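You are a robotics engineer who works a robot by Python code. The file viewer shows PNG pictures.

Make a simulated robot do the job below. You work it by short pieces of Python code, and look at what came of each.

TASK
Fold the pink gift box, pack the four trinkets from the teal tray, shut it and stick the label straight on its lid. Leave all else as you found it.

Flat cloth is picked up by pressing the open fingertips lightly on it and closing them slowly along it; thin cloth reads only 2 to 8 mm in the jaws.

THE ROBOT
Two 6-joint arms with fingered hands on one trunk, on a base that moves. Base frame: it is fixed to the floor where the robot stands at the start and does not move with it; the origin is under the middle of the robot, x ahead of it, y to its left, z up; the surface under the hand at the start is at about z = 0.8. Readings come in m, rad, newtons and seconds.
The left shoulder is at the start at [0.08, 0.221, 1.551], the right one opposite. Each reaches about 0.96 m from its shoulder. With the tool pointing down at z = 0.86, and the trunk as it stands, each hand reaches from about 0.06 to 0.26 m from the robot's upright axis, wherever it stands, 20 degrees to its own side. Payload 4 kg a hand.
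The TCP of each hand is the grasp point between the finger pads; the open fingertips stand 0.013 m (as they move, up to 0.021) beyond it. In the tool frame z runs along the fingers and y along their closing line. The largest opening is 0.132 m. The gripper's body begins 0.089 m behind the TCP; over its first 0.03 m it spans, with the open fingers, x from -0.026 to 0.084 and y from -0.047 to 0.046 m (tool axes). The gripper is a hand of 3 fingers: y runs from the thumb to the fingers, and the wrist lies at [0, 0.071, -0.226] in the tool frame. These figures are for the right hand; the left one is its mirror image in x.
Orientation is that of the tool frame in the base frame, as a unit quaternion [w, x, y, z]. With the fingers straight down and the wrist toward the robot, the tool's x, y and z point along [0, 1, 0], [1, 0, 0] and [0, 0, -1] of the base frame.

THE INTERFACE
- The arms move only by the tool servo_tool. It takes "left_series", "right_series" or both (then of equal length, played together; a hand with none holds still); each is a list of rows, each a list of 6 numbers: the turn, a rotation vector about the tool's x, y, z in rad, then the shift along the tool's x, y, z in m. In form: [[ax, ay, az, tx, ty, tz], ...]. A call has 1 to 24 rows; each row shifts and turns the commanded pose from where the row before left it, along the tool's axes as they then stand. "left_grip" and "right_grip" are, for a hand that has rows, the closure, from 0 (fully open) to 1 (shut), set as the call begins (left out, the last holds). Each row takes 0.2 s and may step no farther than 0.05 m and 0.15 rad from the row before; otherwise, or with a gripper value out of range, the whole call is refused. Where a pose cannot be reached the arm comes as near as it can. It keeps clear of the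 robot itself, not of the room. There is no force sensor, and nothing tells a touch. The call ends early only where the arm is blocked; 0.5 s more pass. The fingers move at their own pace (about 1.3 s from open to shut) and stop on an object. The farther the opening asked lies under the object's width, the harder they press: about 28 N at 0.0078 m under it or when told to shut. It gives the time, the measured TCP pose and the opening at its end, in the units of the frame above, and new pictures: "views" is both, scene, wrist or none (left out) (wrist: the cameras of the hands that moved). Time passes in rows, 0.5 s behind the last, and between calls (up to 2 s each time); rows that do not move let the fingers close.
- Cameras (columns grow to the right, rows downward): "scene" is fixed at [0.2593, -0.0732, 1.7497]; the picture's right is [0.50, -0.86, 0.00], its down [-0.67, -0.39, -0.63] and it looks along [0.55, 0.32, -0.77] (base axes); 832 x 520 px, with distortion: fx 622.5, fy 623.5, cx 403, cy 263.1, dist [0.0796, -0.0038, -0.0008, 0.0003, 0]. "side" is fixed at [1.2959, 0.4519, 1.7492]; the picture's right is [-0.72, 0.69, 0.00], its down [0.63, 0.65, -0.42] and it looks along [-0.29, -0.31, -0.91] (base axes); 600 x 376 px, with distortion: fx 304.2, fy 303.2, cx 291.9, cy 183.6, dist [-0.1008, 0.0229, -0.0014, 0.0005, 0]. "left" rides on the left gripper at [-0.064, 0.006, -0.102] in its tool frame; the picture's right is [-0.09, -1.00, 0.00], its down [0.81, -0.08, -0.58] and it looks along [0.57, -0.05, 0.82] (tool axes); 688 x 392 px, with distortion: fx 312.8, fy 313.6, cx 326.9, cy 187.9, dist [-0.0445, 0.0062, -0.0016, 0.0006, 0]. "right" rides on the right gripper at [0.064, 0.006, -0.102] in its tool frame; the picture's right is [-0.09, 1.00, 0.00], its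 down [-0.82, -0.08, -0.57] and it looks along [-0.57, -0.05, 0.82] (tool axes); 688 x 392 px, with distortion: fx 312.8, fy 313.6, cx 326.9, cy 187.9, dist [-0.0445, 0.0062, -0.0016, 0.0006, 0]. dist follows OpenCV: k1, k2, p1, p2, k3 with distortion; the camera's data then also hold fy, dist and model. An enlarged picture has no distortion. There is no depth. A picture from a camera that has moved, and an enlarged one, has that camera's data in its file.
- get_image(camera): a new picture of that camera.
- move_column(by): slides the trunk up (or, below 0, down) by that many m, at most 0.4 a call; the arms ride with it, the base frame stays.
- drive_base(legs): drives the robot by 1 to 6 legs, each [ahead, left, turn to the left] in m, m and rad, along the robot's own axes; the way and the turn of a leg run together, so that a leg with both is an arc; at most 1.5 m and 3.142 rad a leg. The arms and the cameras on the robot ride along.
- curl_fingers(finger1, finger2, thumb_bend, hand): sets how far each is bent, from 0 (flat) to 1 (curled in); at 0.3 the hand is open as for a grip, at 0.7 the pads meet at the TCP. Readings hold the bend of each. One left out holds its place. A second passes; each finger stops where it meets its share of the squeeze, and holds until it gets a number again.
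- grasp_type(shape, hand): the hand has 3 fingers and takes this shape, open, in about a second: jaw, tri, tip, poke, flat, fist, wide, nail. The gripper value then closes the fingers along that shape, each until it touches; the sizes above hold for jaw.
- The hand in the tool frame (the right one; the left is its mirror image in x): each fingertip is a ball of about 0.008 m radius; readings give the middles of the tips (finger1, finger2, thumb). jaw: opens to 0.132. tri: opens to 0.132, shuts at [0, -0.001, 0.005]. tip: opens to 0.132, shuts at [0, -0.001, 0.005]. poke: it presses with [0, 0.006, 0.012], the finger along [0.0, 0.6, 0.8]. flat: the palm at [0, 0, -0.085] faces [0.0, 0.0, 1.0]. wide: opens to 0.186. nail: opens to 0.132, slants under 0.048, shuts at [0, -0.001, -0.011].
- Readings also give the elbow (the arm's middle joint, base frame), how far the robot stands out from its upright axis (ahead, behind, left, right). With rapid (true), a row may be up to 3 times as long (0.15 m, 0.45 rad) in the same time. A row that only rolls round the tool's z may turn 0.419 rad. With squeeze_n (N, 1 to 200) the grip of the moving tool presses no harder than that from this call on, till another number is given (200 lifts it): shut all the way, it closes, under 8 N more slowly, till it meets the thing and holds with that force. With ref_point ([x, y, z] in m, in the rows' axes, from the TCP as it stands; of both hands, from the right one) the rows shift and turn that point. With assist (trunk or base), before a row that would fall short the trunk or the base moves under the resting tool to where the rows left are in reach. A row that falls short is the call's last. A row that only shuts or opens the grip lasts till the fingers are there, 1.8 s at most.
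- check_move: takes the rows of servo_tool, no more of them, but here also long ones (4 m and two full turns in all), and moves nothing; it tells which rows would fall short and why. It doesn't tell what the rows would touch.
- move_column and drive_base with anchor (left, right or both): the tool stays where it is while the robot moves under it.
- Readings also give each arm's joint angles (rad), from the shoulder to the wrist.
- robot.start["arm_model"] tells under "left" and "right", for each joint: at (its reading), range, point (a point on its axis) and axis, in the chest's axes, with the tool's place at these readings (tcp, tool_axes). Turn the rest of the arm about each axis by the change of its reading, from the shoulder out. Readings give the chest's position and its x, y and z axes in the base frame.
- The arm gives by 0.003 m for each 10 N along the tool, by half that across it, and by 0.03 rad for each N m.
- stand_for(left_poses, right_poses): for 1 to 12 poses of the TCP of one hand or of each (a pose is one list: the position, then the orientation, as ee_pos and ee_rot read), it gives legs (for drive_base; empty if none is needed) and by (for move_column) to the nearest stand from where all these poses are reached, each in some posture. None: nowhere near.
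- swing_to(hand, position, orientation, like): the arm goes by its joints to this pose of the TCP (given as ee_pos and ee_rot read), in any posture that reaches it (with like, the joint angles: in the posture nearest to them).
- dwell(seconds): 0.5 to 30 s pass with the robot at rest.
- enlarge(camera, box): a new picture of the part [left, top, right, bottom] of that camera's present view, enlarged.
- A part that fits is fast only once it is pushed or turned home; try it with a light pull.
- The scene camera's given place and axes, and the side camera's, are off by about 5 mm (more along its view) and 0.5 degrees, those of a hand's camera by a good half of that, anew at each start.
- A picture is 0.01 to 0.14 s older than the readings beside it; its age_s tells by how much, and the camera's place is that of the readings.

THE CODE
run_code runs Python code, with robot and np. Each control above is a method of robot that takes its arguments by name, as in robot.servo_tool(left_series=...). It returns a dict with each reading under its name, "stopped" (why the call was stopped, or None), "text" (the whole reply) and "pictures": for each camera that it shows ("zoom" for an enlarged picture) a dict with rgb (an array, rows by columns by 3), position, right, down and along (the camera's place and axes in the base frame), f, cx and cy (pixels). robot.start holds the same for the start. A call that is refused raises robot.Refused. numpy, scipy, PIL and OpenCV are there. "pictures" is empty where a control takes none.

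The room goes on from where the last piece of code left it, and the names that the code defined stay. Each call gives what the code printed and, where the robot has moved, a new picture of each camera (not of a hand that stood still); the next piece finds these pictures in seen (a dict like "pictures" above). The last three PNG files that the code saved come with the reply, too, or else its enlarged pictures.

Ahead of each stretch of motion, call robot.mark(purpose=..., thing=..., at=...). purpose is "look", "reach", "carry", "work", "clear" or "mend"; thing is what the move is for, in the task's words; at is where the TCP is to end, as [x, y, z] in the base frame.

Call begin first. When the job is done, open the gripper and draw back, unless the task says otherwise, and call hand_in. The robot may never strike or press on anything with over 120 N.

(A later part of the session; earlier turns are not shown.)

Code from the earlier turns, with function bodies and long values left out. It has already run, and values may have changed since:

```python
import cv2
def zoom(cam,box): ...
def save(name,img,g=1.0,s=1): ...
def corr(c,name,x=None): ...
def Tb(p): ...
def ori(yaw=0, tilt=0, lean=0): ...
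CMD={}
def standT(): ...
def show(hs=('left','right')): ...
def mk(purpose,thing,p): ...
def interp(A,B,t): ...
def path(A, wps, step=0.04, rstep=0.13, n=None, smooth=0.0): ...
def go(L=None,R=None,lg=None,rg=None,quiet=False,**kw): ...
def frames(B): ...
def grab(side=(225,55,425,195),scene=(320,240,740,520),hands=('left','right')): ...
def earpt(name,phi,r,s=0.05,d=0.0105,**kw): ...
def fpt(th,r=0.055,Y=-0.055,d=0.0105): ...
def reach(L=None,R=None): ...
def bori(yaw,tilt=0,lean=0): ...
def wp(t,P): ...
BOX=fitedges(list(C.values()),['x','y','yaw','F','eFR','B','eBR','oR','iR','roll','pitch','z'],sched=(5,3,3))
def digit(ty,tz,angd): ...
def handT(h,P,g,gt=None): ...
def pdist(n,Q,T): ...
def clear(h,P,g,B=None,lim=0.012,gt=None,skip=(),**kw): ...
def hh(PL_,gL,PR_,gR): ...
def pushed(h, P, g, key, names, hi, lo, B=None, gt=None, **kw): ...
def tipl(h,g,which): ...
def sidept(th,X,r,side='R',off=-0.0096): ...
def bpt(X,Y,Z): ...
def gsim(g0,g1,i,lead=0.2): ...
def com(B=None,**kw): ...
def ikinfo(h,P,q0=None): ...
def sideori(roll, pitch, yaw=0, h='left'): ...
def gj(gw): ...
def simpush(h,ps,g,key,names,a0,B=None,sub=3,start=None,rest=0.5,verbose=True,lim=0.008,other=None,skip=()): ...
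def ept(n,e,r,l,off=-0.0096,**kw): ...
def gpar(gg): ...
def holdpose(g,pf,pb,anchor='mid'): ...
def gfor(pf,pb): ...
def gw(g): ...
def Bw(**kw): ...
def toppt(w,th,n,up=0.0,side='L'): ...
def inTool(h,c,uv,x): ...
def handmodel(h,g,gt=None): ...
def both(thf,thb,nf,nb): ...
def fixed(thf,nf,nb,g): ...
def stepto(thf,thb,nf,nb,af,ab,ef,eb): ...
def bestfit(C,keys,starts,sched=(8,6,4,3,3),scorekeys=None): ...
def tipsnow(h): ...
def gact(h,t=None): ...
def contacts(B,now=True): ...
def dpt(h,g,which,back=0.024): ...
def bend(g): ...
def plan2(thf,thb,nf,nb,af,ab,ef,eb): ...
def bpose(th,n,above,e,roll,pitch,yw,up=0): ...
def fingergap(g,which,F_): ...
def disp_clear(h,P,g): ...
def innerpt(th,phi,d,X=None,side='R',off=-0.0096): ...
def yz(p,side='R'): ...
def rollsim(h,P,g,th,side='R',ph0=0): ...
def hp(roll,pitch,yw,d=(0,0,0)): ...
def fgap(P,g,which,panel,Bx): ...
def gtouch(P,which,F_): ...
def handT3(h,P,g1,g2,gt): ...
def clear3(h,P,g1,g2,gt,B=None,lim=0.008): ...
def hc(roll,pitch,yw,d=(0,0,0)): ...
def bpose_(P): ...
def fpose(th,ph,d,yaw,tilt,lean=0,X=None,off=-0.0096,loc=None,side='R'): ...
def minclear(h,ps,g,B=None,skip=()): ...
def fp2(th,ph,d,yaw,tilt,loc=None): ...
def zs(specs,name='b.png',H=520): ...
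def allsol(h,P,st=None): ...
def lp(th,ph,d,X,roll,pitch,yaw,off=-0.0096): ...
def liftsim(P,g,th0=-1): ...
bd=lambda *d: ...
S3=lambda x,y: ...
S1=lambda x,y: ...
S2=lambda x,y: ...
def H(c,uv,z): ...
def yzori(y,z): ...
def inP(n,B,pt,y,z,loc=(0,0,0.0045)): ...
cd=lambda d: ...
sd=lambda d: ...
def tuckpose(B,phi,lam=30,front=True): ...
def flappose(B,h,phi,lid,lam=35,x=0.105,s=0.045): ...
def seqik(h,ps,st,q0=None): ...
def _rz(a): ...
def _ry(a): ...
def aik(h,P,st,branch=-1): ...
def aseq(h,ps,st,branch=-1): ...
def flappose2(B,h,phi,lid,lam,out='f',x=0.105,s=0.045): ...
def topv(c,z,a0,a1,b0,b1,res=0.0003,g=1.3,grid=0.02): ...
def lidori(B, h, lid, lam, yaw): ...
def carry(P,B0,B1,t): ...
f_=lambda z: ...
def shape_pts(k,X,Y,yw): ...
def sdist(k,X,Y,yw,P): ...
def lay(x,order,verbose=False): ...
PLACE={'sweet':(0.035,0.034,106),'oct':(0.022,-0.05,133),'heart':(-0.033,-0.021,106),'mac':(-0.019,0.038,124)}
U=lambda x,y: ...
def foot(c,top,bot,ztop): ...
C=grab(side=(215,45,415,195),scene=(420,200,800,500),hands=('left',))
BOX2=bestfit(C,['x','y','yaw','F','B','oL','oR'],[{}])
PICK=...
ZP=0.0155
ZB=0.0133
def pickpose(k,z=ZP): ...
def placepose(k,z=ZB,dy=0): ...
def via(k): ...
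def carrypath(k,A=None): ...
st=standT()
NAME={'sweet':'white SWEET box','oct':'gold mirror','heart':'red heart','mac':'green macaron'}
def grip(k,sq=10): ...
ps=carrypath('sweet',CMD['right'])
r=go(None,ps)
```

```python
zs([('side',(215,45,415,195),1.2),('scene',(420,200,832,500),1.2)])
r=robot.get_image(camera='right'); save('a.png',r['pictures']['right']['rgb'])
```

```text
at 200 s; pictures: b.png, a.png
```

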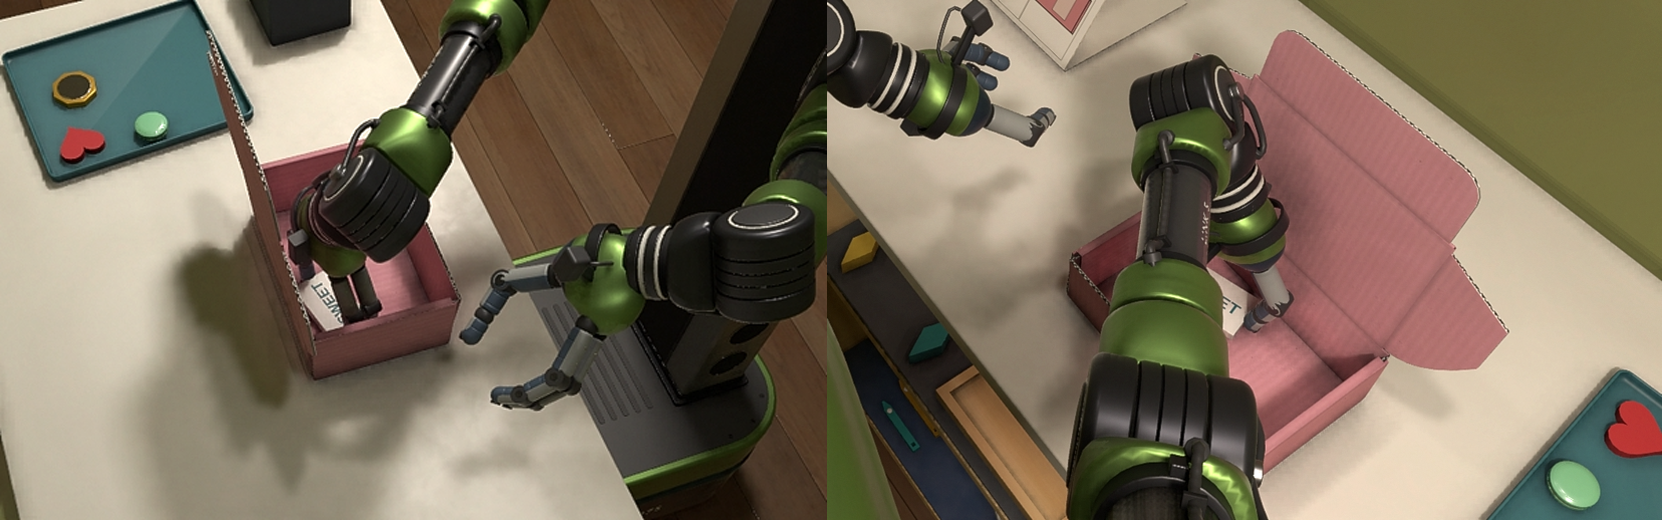

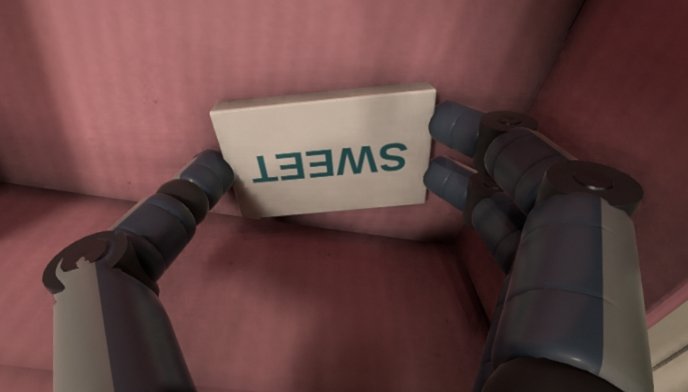

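```python
def backpath(k,k2,zend=0.05):
    v=via(k); v2=via(k2)
    up=[placepose(k,0.035)]
    rest=path(up[-1],[v[4],v[3],(v[2][0],interp(v[2],v2[2],0.5)[1]),v2[1],pickpose(k2,zend)],step=0.042,rstep=0.14,smooth=0.6)
    return up,rest
up,rest=backpath('sweet','oct')
print(minclear('right',[CMD['right']]+up,0.32)); print(minclear('right',rest,0.32),minclear('right',rest,0.5)); print(len(rest),reach(None,up+rest))
for g in (0.3,0.32,0.35): print(g,tipl('right',g,'f1'),tipl('right',g,'th'))
print(np.round([p[0] for p in rest],3))
```

```text
{'base': (-0.2, 'f1tip', 0), 'lid': (12.0, 'box', 0), 'eFL': (18.9, 'f1prox', 0), 'eBL': (9.2, 'f2prox', 0), 'oL': (16.1, 'f2prox', 0), 'sL': (11.8, 'f2mid', 1), 'iL': (9.7, 'f2prox', 0)}
{'eBL': (18.9, 'f2dist', 0), 'sL': (17.6, 'f2mid', 0), 'iL': (17.8, 'f2mid', 0)} {'oR': (19.9, 'thtip', 4)}
15 every row is in reach
0.3 [0.012  0.0542 0.005 ] [ 0.     -0.0552  0.004 ]
0.32 [0.012  0.0529 0.005 ] [ 0.     -0.0539  0.004 ]
0.35 [0.012  0.0509 0.005 ] [ 0.     -0.0519  0.004 ]
[[ 0.049 -0.013  0.065]
 [ 0.042 -0.022  0.094]
 [ 0.038 -0.048  0.107]
 [ 0.036 -0.089  0.108]
 [ 0.034 -0.129  0.109]
 [ 0.032 -0.169  0.11 ]
 [ 0.032 -0.209  0.111]
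 [ 0.043 -0.246  0.109]
 [ 0.065 -0.279  0.104]
 [ 0.086 -0.313  0.098]
 [ 0.113 -0.34   0.091]
 [ 0.146 -0.359  0.081]
 [ 0.181 -0.378  0.071]
 [ 0.215 -0.396  0.06 ]
 [ 0.25  -0.414  0.05 ]]
at 200 s; pictures: scene, side
```

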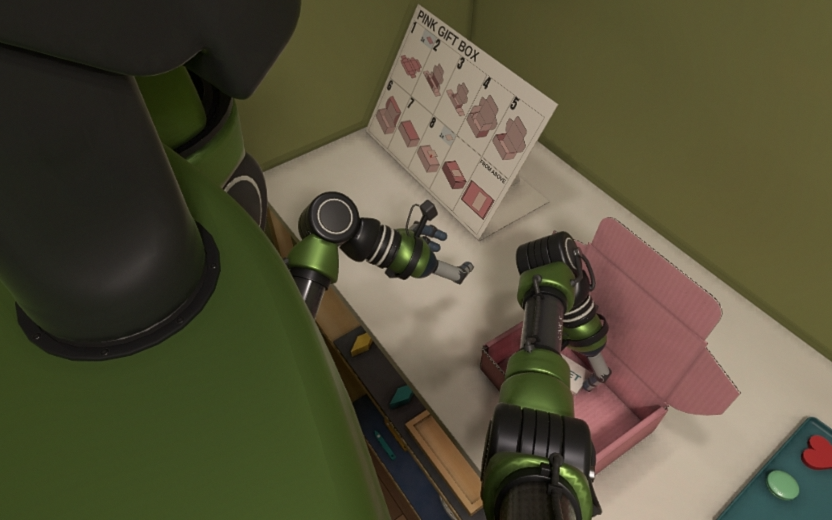

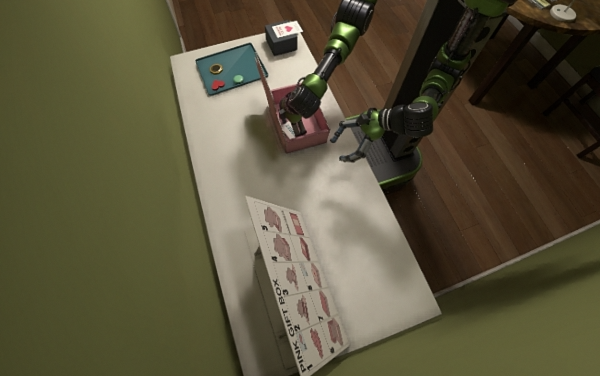

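```python
mk('clear',NAME['sweet'],up[-1][0])
go(None,[CMD['right']]+up,rg=0.34,quiet=True)
mk('reach',NAME['oct'],pickpose('oct')[0])
r=go(None,rest,rg=0.5,views='wrist')
cam=corr(r['pictures']['right'],'right')
zs([('side',(215,45,415,195),1.2),('scene',(420,200,832,500),1.2)])
```

```text
NOTE ["right joints allow a turn about the tool's z of: [4.189, -1.745]"]
NOTE ["right joints allow a turn about the tool's z of: [0.349, -0.698]"]
right [ 0.2488 -0.4126  0.0484] yaw,tilt,lean [127.5   0.3   0.2] gap 0.0654  err(mm) [-0.8  1.3 -1.6] rot [ 0.1  0.3 -0. ]
   tips [[0.2139, -0.3881, 0.0438], [0.2344, -0.3733, 0.0433], [0.2745, -0.4458, 0.0438]] q [ 0.028  0.752  0.761 -0.593 -1.114 -2.091]
t 205.7 stand [-0.496 -0.123  0.582  0.164] stopped None
at 206 s; pictures: scene, right, side, b.png
```

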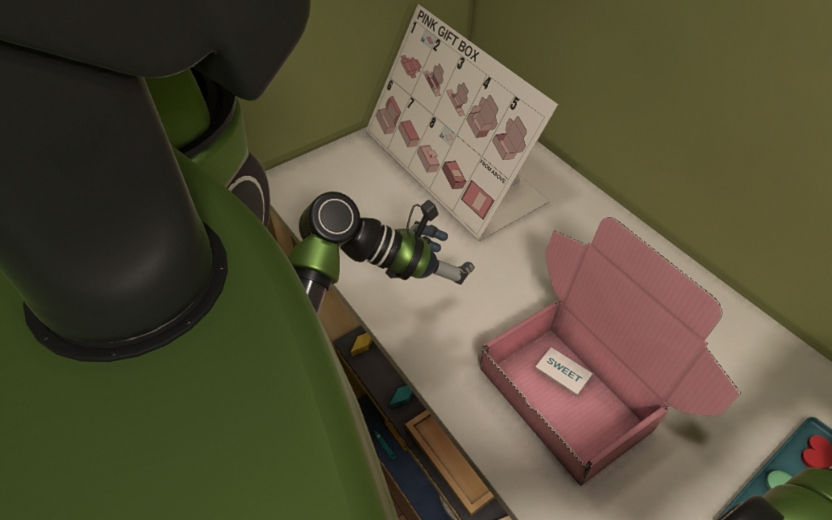

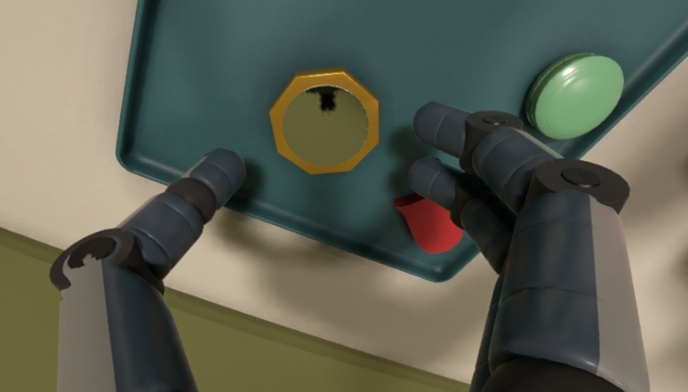

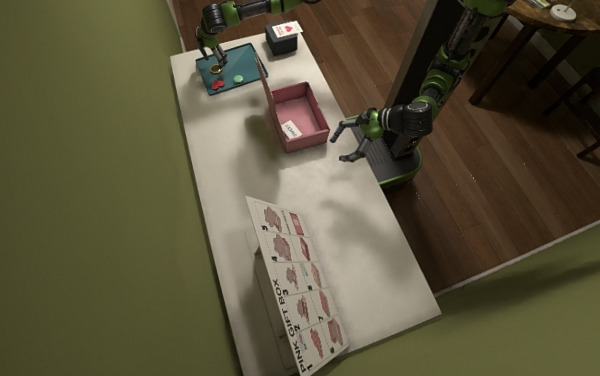

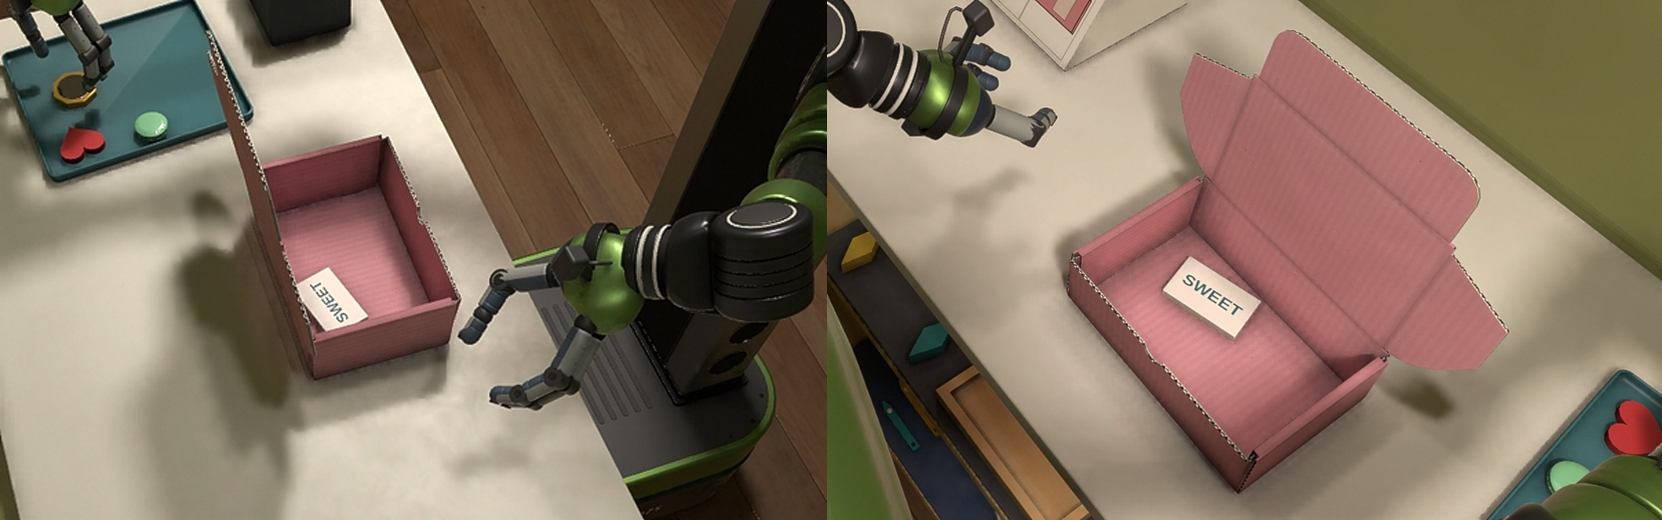

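```python
def chk(k,cam,z=0.011,half=0.07,res=0.0002,err=(0.0,0.0018)):
    a,b=PICK[k][0]; im=topv(cam,z,a-half,a+half,b-half,b+half,res=res,g=1.5)
    P=pickpose(k); g=PICK[k][2]
    px=lambda p:(int((b+half-p[1])/res),int((a+half-p[0])/res))
    for d in ('f1','f2','th'):
        p=P[0]+P[1]@tipl('right',g,d)+[err[0],err[1],0]; cv2.circle(im,px(p),int(0.008/res),(255,255,255),1)
    c=P[0]+[err[0],err[1],0]; cv2.drawMarker(im,px(c),(255,0,255),cv2.MARKER_CROSS,20,1)
    y=P[1][:,1]; cv2.line(im,px(c-0.05*y),px(c+0.05*y),(255,0,255),1)
    save('a.png',im)
chk('oct',cam)
```

```text
at 206 s; pictures: a.png
```

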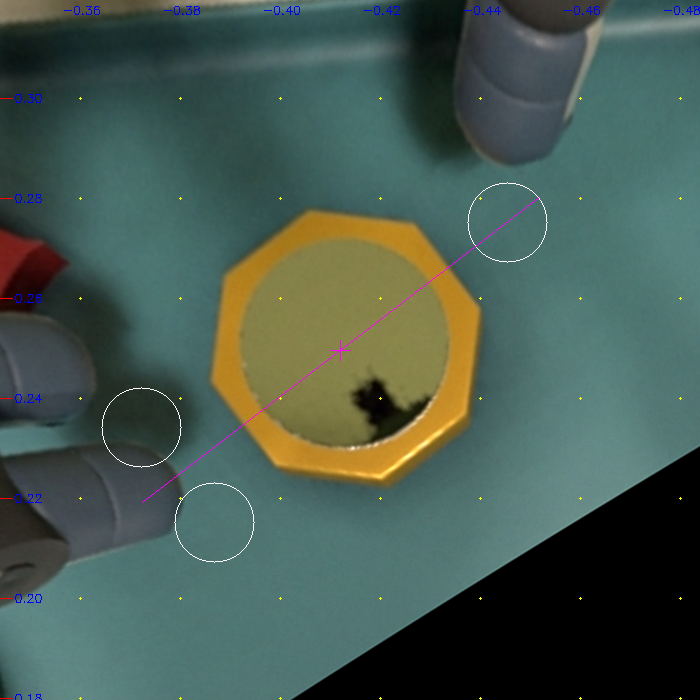

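```python
r=grip('oct')
save('a.png',robot.get_image(camera='right')['pictures']['right']['rgb'])
```

```text
NOTE ["right joints allow a turn about the tool's z of: [0.175, -0.698]"]
right [ 0.2501 -0.414   0.0161] yaw,tilt,lean [127.5   0.3   0.2] gap 0.0654  err(mm) [ 0.5 -0.1  0.6] rot [ 0.1  0.3 -0. ]
   tips [[0.2152, -0.3895, 0.0115], [0.2357, -0.3747, 0.011], [0.2758, -0.4471, 0.0115]] q [ 0.028  0.799  0.572 -0.641 -0.995 -1.995]
t 206.8 stand [-0.496 -0.123  0.582  0.164] stopped None
NOTE ["right joints allow a turn about the tool's z of: [0.175, -0.698]"]
right [ 0.2503 -0.4142  0.0164] yaw,tilt,lean [127.5   0.2   0.3] gap 0.0501  err(mm) [ 0.7 -0.3  0.9] rot [-0.1  0.4 -0. ]
   tips [[0.2212, -0.3961, 0.0114], [0.2394, -0.3803, 0.0116], [0.2717, -0.442, 0.0123]] q [ 0.028  0.799  0.572 -0.641 -0.995 -1.995]
t 207.9 stand [-0.496 -0.123  0.582  0.164] stopped None
[0.56, 0.55, 0.54] [[0.0121, 0.0321, 0.0052], [-0.012, 0.0335, 0.0048], [-0.0001, -0.0351, 0.004]]
at 208 s; pictures: scene, right, side, a.png
```

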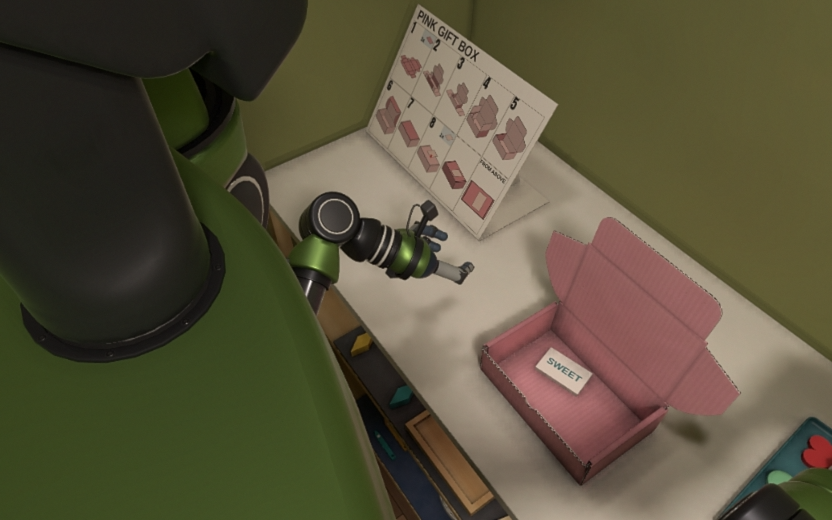

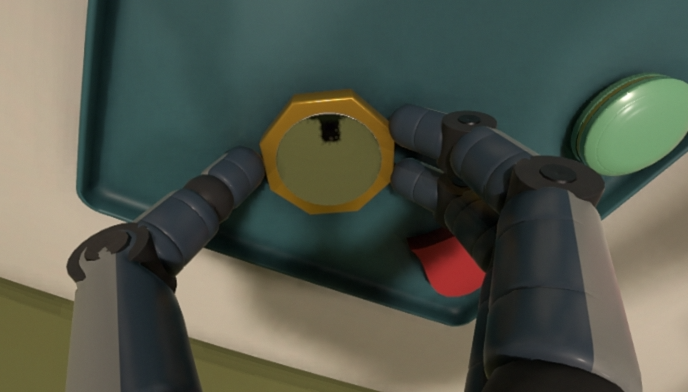

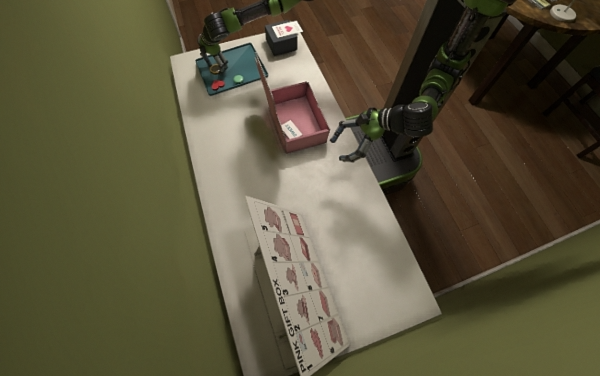

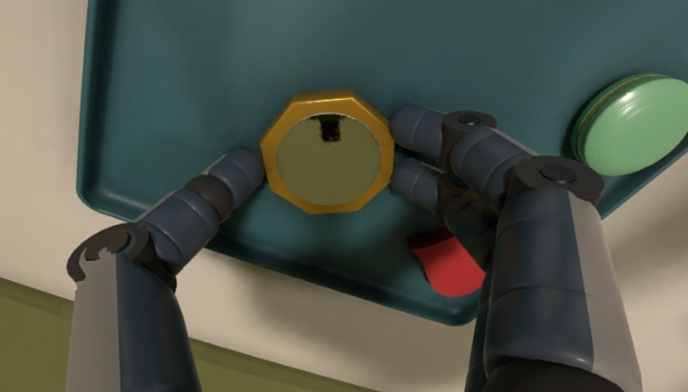

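```python
cam2=corr(robot.get_image(camera='right')['pictures']['right'],'right')
for z in (0.008,0.011,0.014,0.017):
    out=[]
    for c in (cam,cam2):
        im=topv(c,z,0.21,0.29,-0.455,-0.375,res=0.0002,g=1.0,grid=1.0)
        hsv=cv2.cvtColor(im,cv2.COLOR_RGB2HSV); m=((hsv[...,0]>22)&(hsv[...,0]<40)&(hsv[...,1]<140)&(hsv[...,1]>50)&(hsv[...,2]>50))|(hsv[...,2]<25)
        m=cv2.morphologyEx(m.astype(np.uint8),cv2.MORPH_OPEN,np.ones((5,5),np.uint8))
        n,l,s,ce=cv2.connectedComponentsWithStats(m); i=l[200,200]; pts=cv2.convexHull(np.argwhere(l==i)[:,::-1].astype(np.int32))
        e=cv2.fitEllipse(pts); out.append(np.round([0.29-e[0][1]*0.0002,-0.375-e[0][0]*0.0002,e[1][0]*0.0002,e[1][1]*0.0002],4))
    print(z,out)
zs([('right',(220,60,480,240),1.5),('side',(195,50,245,85),1.3)])
```

```text
0.008 [array([ 0.252 , -0.4121,  0.042 ,  0.0422]), array([ 0.2519, -0.4122,  0.0428,  0.0431])]
0.011 [array([ 0.2508, -0.4128,  0.0412,  0.0413]), array([ 0.2504, -0.4132,  0.0416,  0.042 ])]
0.014 [array([ 0.2497, -0.4135,  0.0403,  0.0404]), array([ 0.2489, -0.4141,  0.0405,  0.0408])]
0.017 [array([ 0.2486, -0.4142,  0.0394,  0.0395]), array([ 0.2474, -0.4151,  0.0393,  0.0397])]
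at 208 s; pictures: b.png
```

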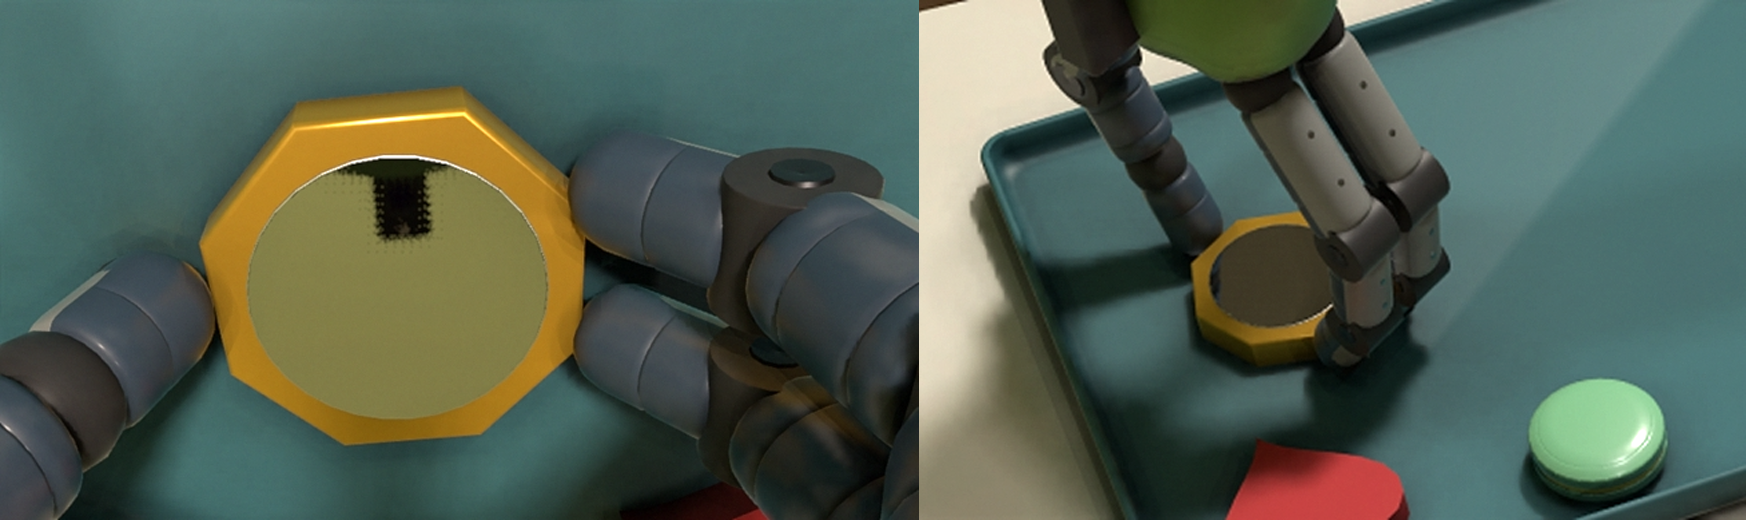

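```python
ps=carrypath('oct')[:-1]+[placepose('oct',0.014)]
print(minclear('right',ps,0.62),reach(None,ps))
mk('carry',NAME['oct'],ps[-1][0])
r=go(None,ps)
zs([('side',(215,45,415,195),1.2),('right',(170,20,530,280),1.5)])
```

```text
{'lid': (13.7, 'thprox', 12), 'sR': (12.2, 'thprox', 12), 'iR': (12.0, 'thprox', 13), 'base': (0.5, 'f1tip', 13), 'B': (12.6, 'thprox', 13), 'eBR': (14.0, 'thprox', 13), 'oR': (18.4, 'thprox', 13)} every row is in reach
NOTE ["right joints allow a turn about the tool's z of: [0.698, -1.222]"]
right [ 0.0396 -0.0929  0.0148] yaw,tilt,lean [132.4   0.1   0.2] gap 0.0477  err(mm) [-0.6  1.   0.8] rot [-0.   0.3 -0.1]
   tips [[0.01, -0.0778, 0.0097], [0.0259, -0.06, 0.01], [0.0608, -0.1169, 0.0115]] q [-0.632  0.349  1.33  -0.693 -1.587 -1.717]
t 211.4 stand [-0.496 -0.123  0.582  0.279] stopped None
at 211 s; pictures: scene, right, side, b.png
```

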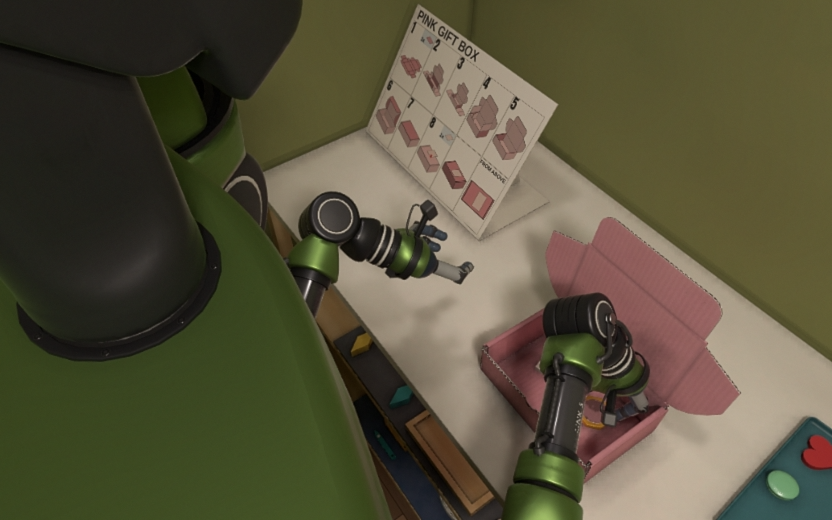

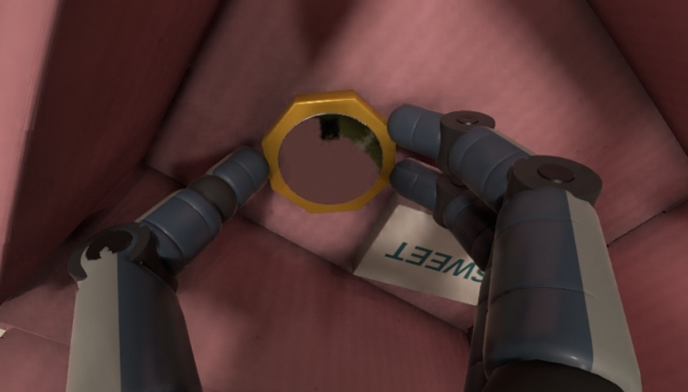

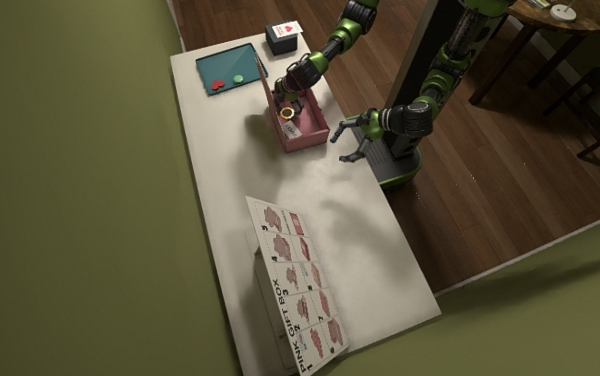

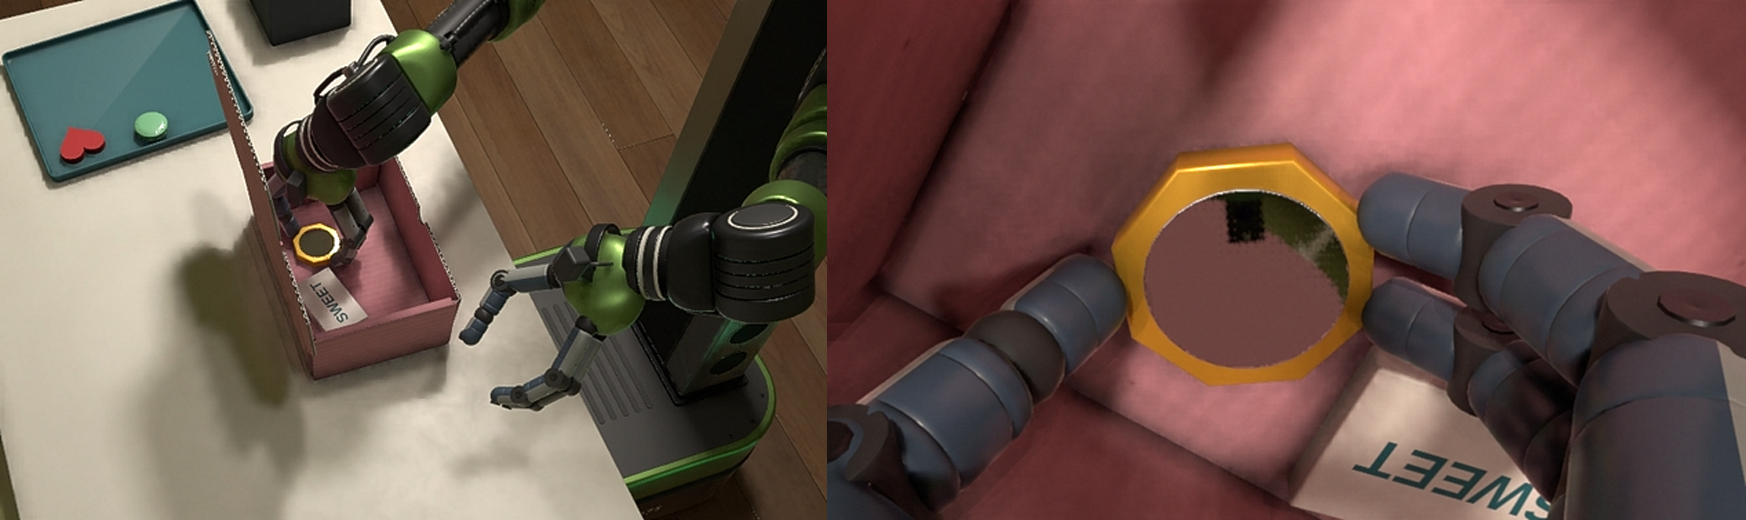

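```python
up,rest=backpath('oct','heart')
ps=[CMD['right']]+up+rest
print(minclear('right',ps,0.52),reach(None,ps),len(ps))
m=minclear('right',ps,0.52); assert all(v[0]>4 for k,v in m.items() if k!='base')
mk('clear',NAME['oct'],up[-1][0])
go(None,[CMD['right']]+up,rg=0.52,quiet=True)
mk('reach',NAME['heart'],pickpose('heart')[0])
r=go(None,rest,views='wrist')
cam=corr(r['pictures']['right'],'right'); chk('heart',cam,z=0.012,err=(0,0))
```

```text
{'base': (0.5, 'f1tip', 0), 'B': (10.5, 'thprox', 0), 'lid': (12.5, 'thprox', 1), 'eBR': (11.6, 'thprox', 0), 'flR': (17.9, 'thprox', 1), 'oR': (16.0, 'thprox', 0), 'sR': (11.9, 'thprox', 1), 'iR': (9.6, 'thprox', 0)} every row is in reach 14
NOTE ["right joints allow a turn about the tool's z of: [0.698, -1.222]"]
NOTE ["right joints allow a turn about the tool's z of: [0.873, -0.175]"]
right [ 0.2556 -0.3256  0.0487] yaw,tilt,lean [165.9   0.3   0. ] gap 0.0626  err(mm) [-0.9  0.6 -1.3] rot [ 0.1  0.2 -0.1]
   tips [[0.2136, -0.3277, 0.0436], [0.2192, -0.3049, 0.0436], [0.2942, -0.3353, 0.0449]] q [-0.052  0.67   0.904 -0.241 -0.918 -2.758]
t 216.4 stand [-0.495 -0.123  0.581  0.164] stopped None
at 216 s; pictures: scene, right, side, a.png
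```

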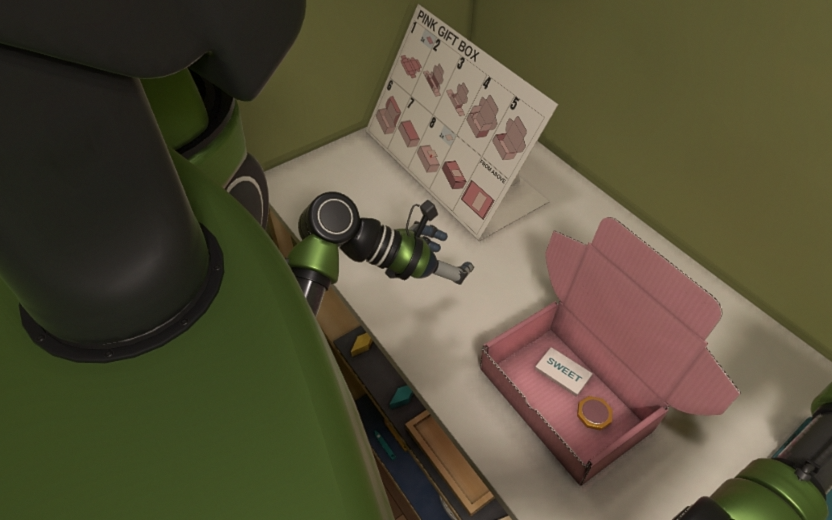

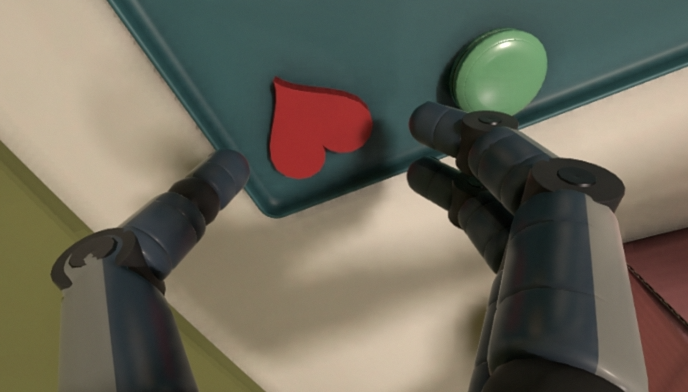

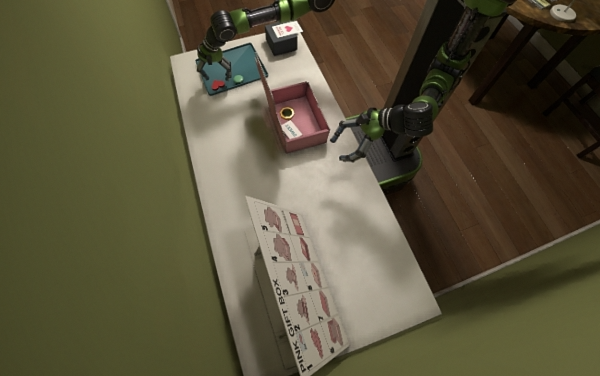

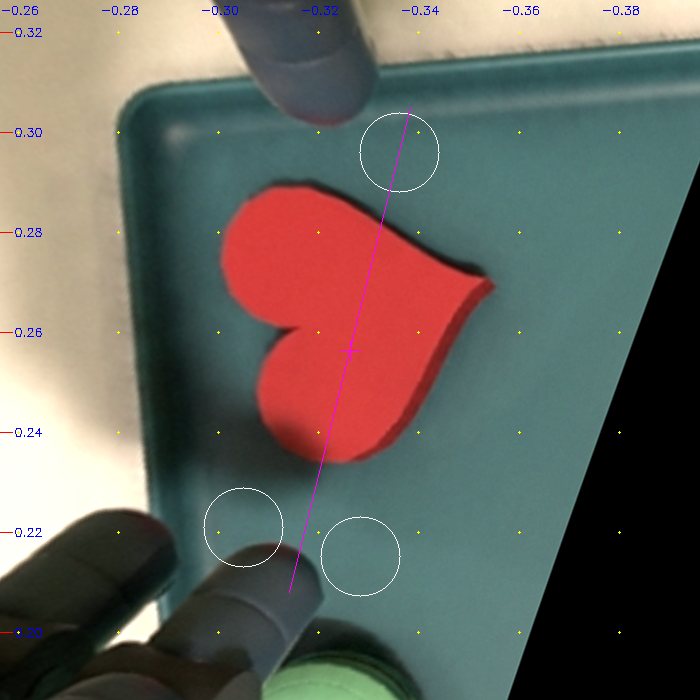

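```python
def grip(k,sq=10,z=ZP):
    P=pickpose(k,z); mk('reach',NAME[k],P[0])
    go(None,path(CMD['right'],[pickpose(k,0.032)],step=0.04)+[pickpose(k,0.02),P])
    r=go(None,[P],rg=1.0,squeeze_n=sq); print(r['right_bend'],r['right_fingertips']); return r
r=grip('heart',z=0.0142)
zs([('right',(200,40,500,260),1.5),('side',(195,60,245,98),1.3)])
```

```text
NOTE ["right joints allow a turn about the tool's z of: [0.698, -0.175]"]
right [ 0.2559 -0.3253  0.0156] yaw,tilt,lean [165.9   0.3   0. ] gap 0.0626  err(mm) [-0.6  0.9  1.4] rot [ 0.1  0.2 -0.1]
   tips [[0.2139, -0.3274, 0.0105], [0.2195, -0.3045, 0.0105], [0.2945, -0.335, 0.0118]] q [-0.051  0.696  0.759 -0.265 -0.803 -2.721]
t 217.6 stand [-0.495 -0.123  0.581  0.164] stopped None
NOTE ["right joints allow a turn about the tool's z of: [0.698, -0.175]"]
right [ 0.2564 -0.3252  0.0159] yaw,tilt,lean [165.9   0.1  -0. ] gap 0.0437  err(mm) [-0.1  1.   1.7] rot [ 0.1  0.1 -0.1]
   tips [[0.2256, -0.3289, 0.0108], [0.2281, -0.305, 0.0108], [0.2858, -0.3332, 0.0122]] q [-0.051  0.696  0.759 -0.265 -0.801 -2.721]
t 218.7 stand [-0.496 -0.123  0.581  0.279] stopped None
[0.57, 0.56, 0.57] [[0.0111, 0.0289, 0.0051], [-0.0127, 0.0323, 0.0052], [0.0006, -0.0305, 0.0036]]
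at 219 s; pictures: scene, right, side, b.png
```

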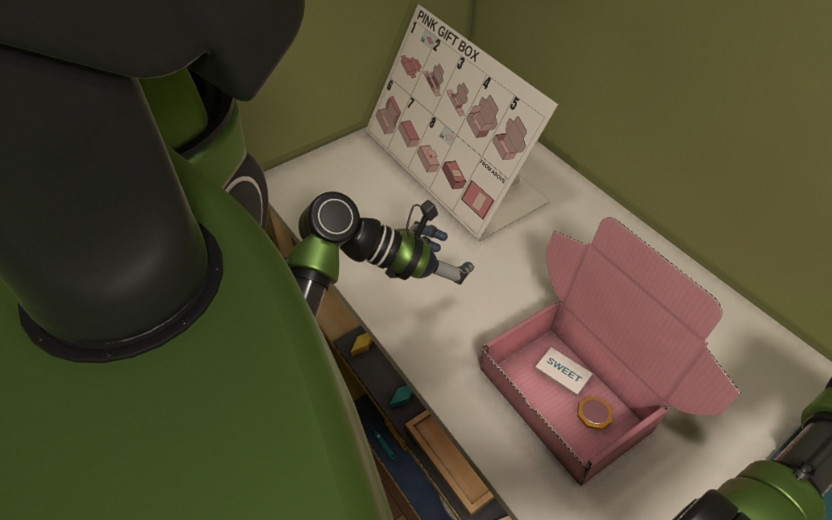

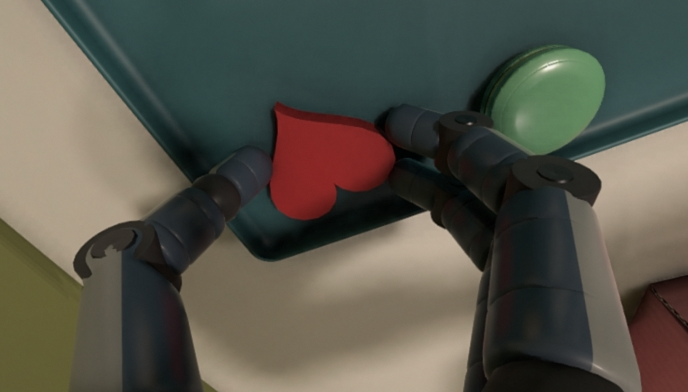

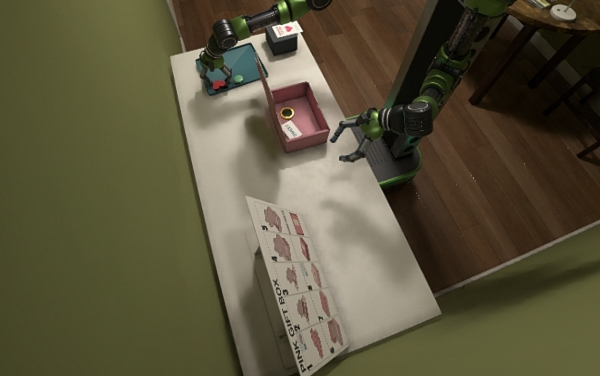

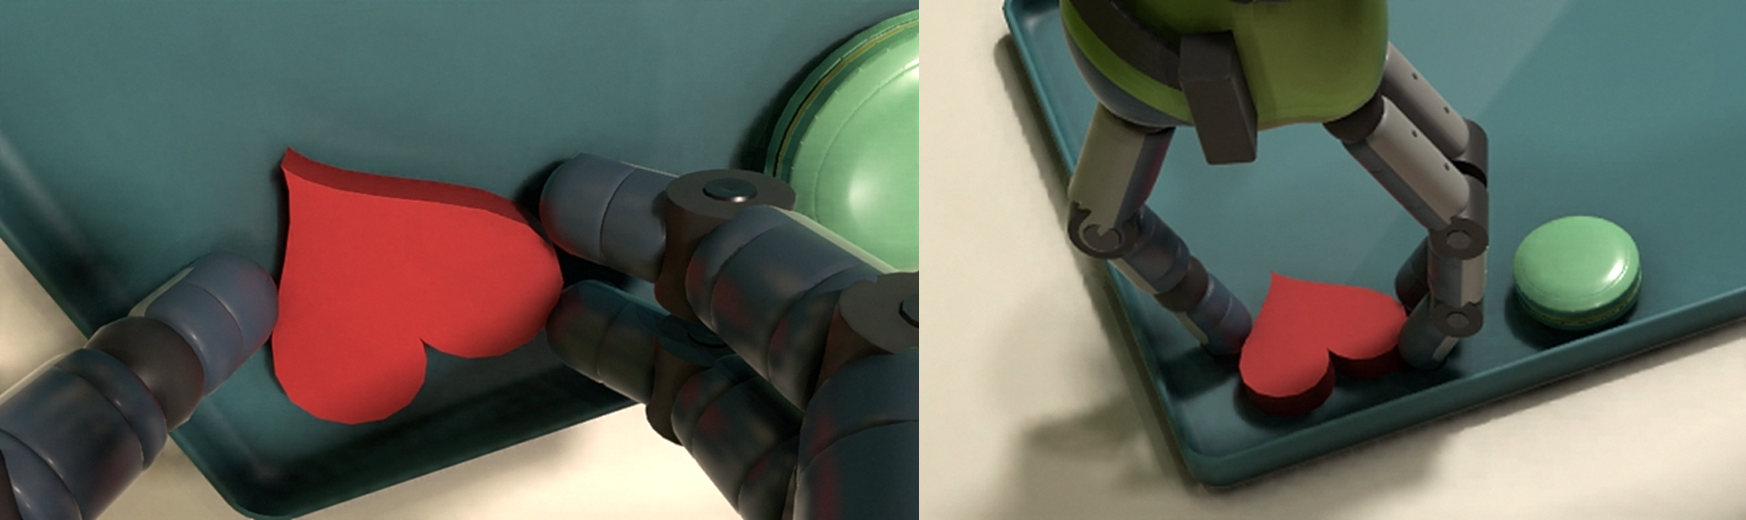

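```python
ps=carrypath('heart',CMD['right'])[:-1]+[placepose('heart',0.0135)]
print(minclear('right',ps,0.66),reach(None,ps),len(ps))
mk('carry',NAME['heart'],ps[-1][0])
r=go(None,ps)
zs([('side',(215,45,415,195),1.2),('right',(170,20,530,280),1.5)])
```

```text
{'oR': (19.6, 'thtip', 9), 'F': (10.6, 'f1prox', 14), 'base': (0.0, 'f1tip', 14)} every row is in reach 15
NOTE ["right joints allow a turn about the tool's z of: [0.0, -1.745]"]
right [-0.0154 -0.0646  0.0135] yaw,tilt,lean [105.2   0.   -0.2] gap 0.0  err(mm) [-0.9 -0.2 -0. ] rot [ 0.1 -0.2 -0.2]
   tips [[-0.028, -0.0645, 0.0087], [-0.0048, -0.0572, 0.0096], [-0.0144, -0.0675, 0.0112]] q [-0.731  0.37   1.293 -0.661 -1.937 -1.255]
t 222.3 stand [-0.497 -0.122  0.582  0.279] stopped None
at 223 s; pictures: scene, right, side, b.png
```

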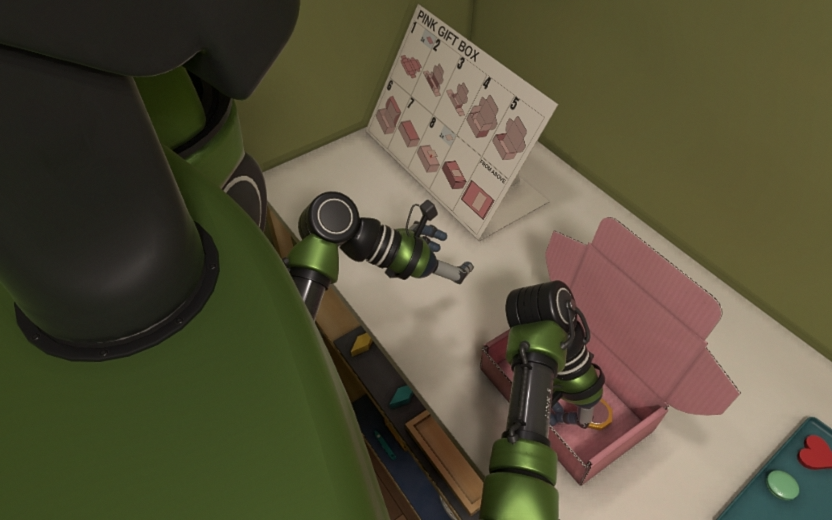

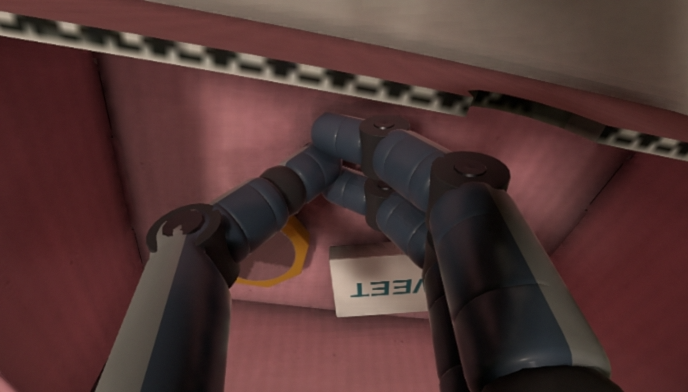

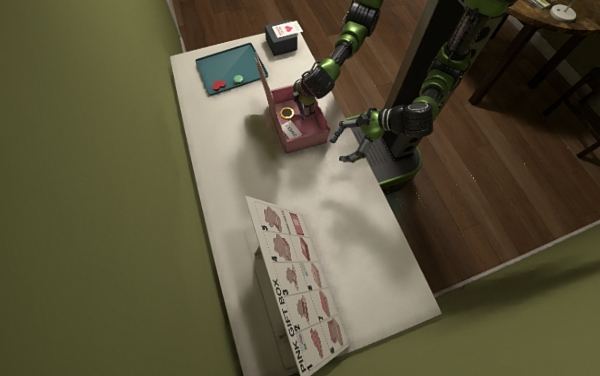

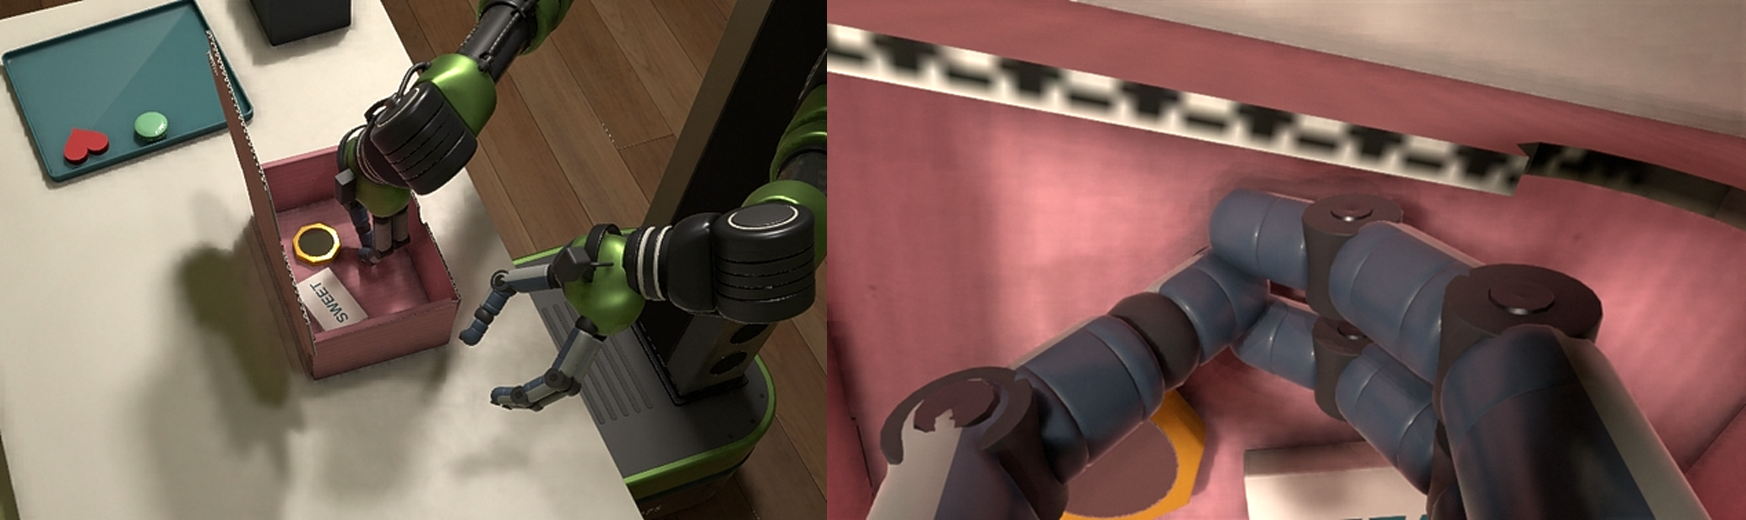

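```python
zz=zs([('side',(205,72,235,96),1.4),('scene',(770,410,832,510),1.4)],H=700)
im=cv2.resize(cam['rgb'][60:200,250:400],None,fx=6,fy=6,interpolation=cv2.INTER_CUBIC); save('a.png',np.clip(im*2.0,0,255).astype(np.uint8))
print([z['rgb'].shape for z in zz])
```

```text
[(377, 600, 3), (518, 832, 3)]
at 223 s; pictures: a.png
```

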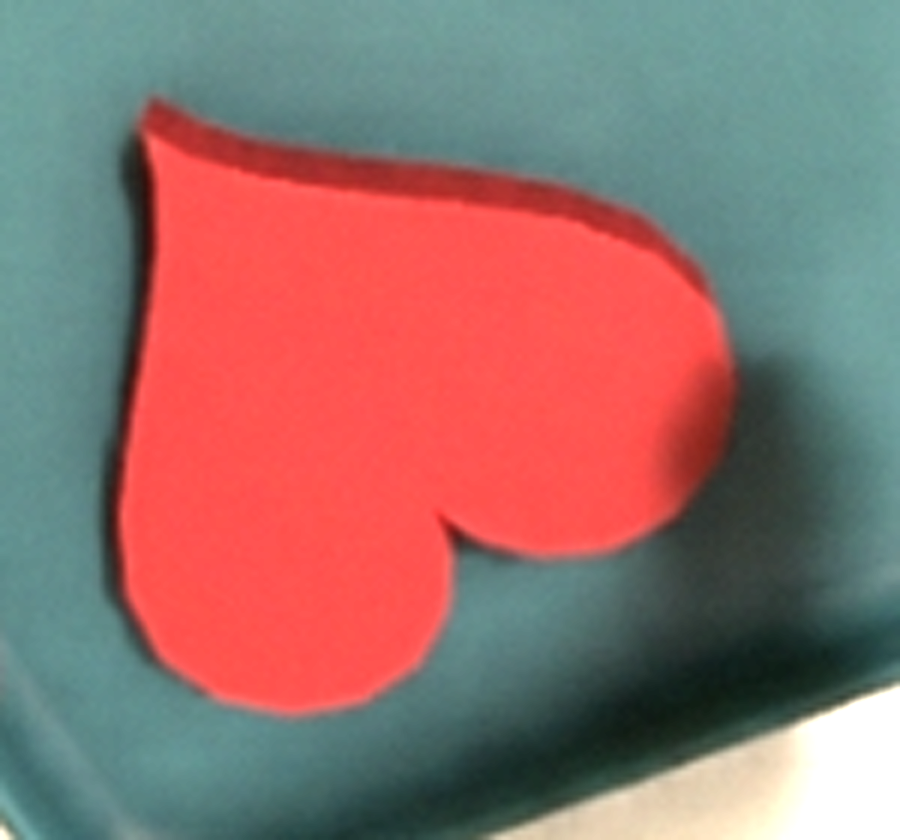

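```python
u=lambda x,y:np.array([250+(x+0.5)/6-0.5,60+(y+0.5)/6-0.5])
pb=H(cam,u(155,95),0.0025); print('bottom',pb)
for z in (0.008,0.010,0.012,0.014): print(z,H(cam,u(140,130),z))
# flank
for z in (0.008,0.010,0.012,0.014): print(z,H(cam,u(400,195),z))
print(H(cam,u(400,160),0.0025),H(cam,u(500,170),0.0025),H(cam,u(300,148),0.0025))
s=corr(zoom('side',(200,65,250,100)),'side'); c=corr(zoom('scene',(740,420,832,510)),'scene')
a=topv(s,0.011,0.14,0.32,-0.38,-0.27,res=0.0002,g=1.3); b=topv(c,0.011,0.14,0.32,-0.38,-0.27,res=0.0002,g=1.5); d=topv(cam,0.011,0.14,0.32,-0.38,-0.27,res=0.0002,g=1.5)
save('a.png',np.hstack([a,b,d]))
```

```text
bottom [ 0.2711 -0.3533  0.0025]
0.008 [ 0.272  -0.3525  0.008 ]
0.01 [ 0.2715 -0.3529  0.01  ]
0.012 [ 0.271  -0.3534  0.012 ]
0.014 [ 0.2705 -0.3538  0.014 ]
0.008 [ 0.255 -0.341  0.008]
0.01 [ 0.2548 -0.3416  0.01  ]
0.012 [ 0.2545 -0.3422  0.012 ]
0.014 [ 0.2542 -0.3428  0.014 ]
[ 0.2548 -0.342   0.0025] [ 0.2474 -0.3385  0.0025] [ 0.262  -0.3456  0.0025]
at 223 s; pictures: a.png
```

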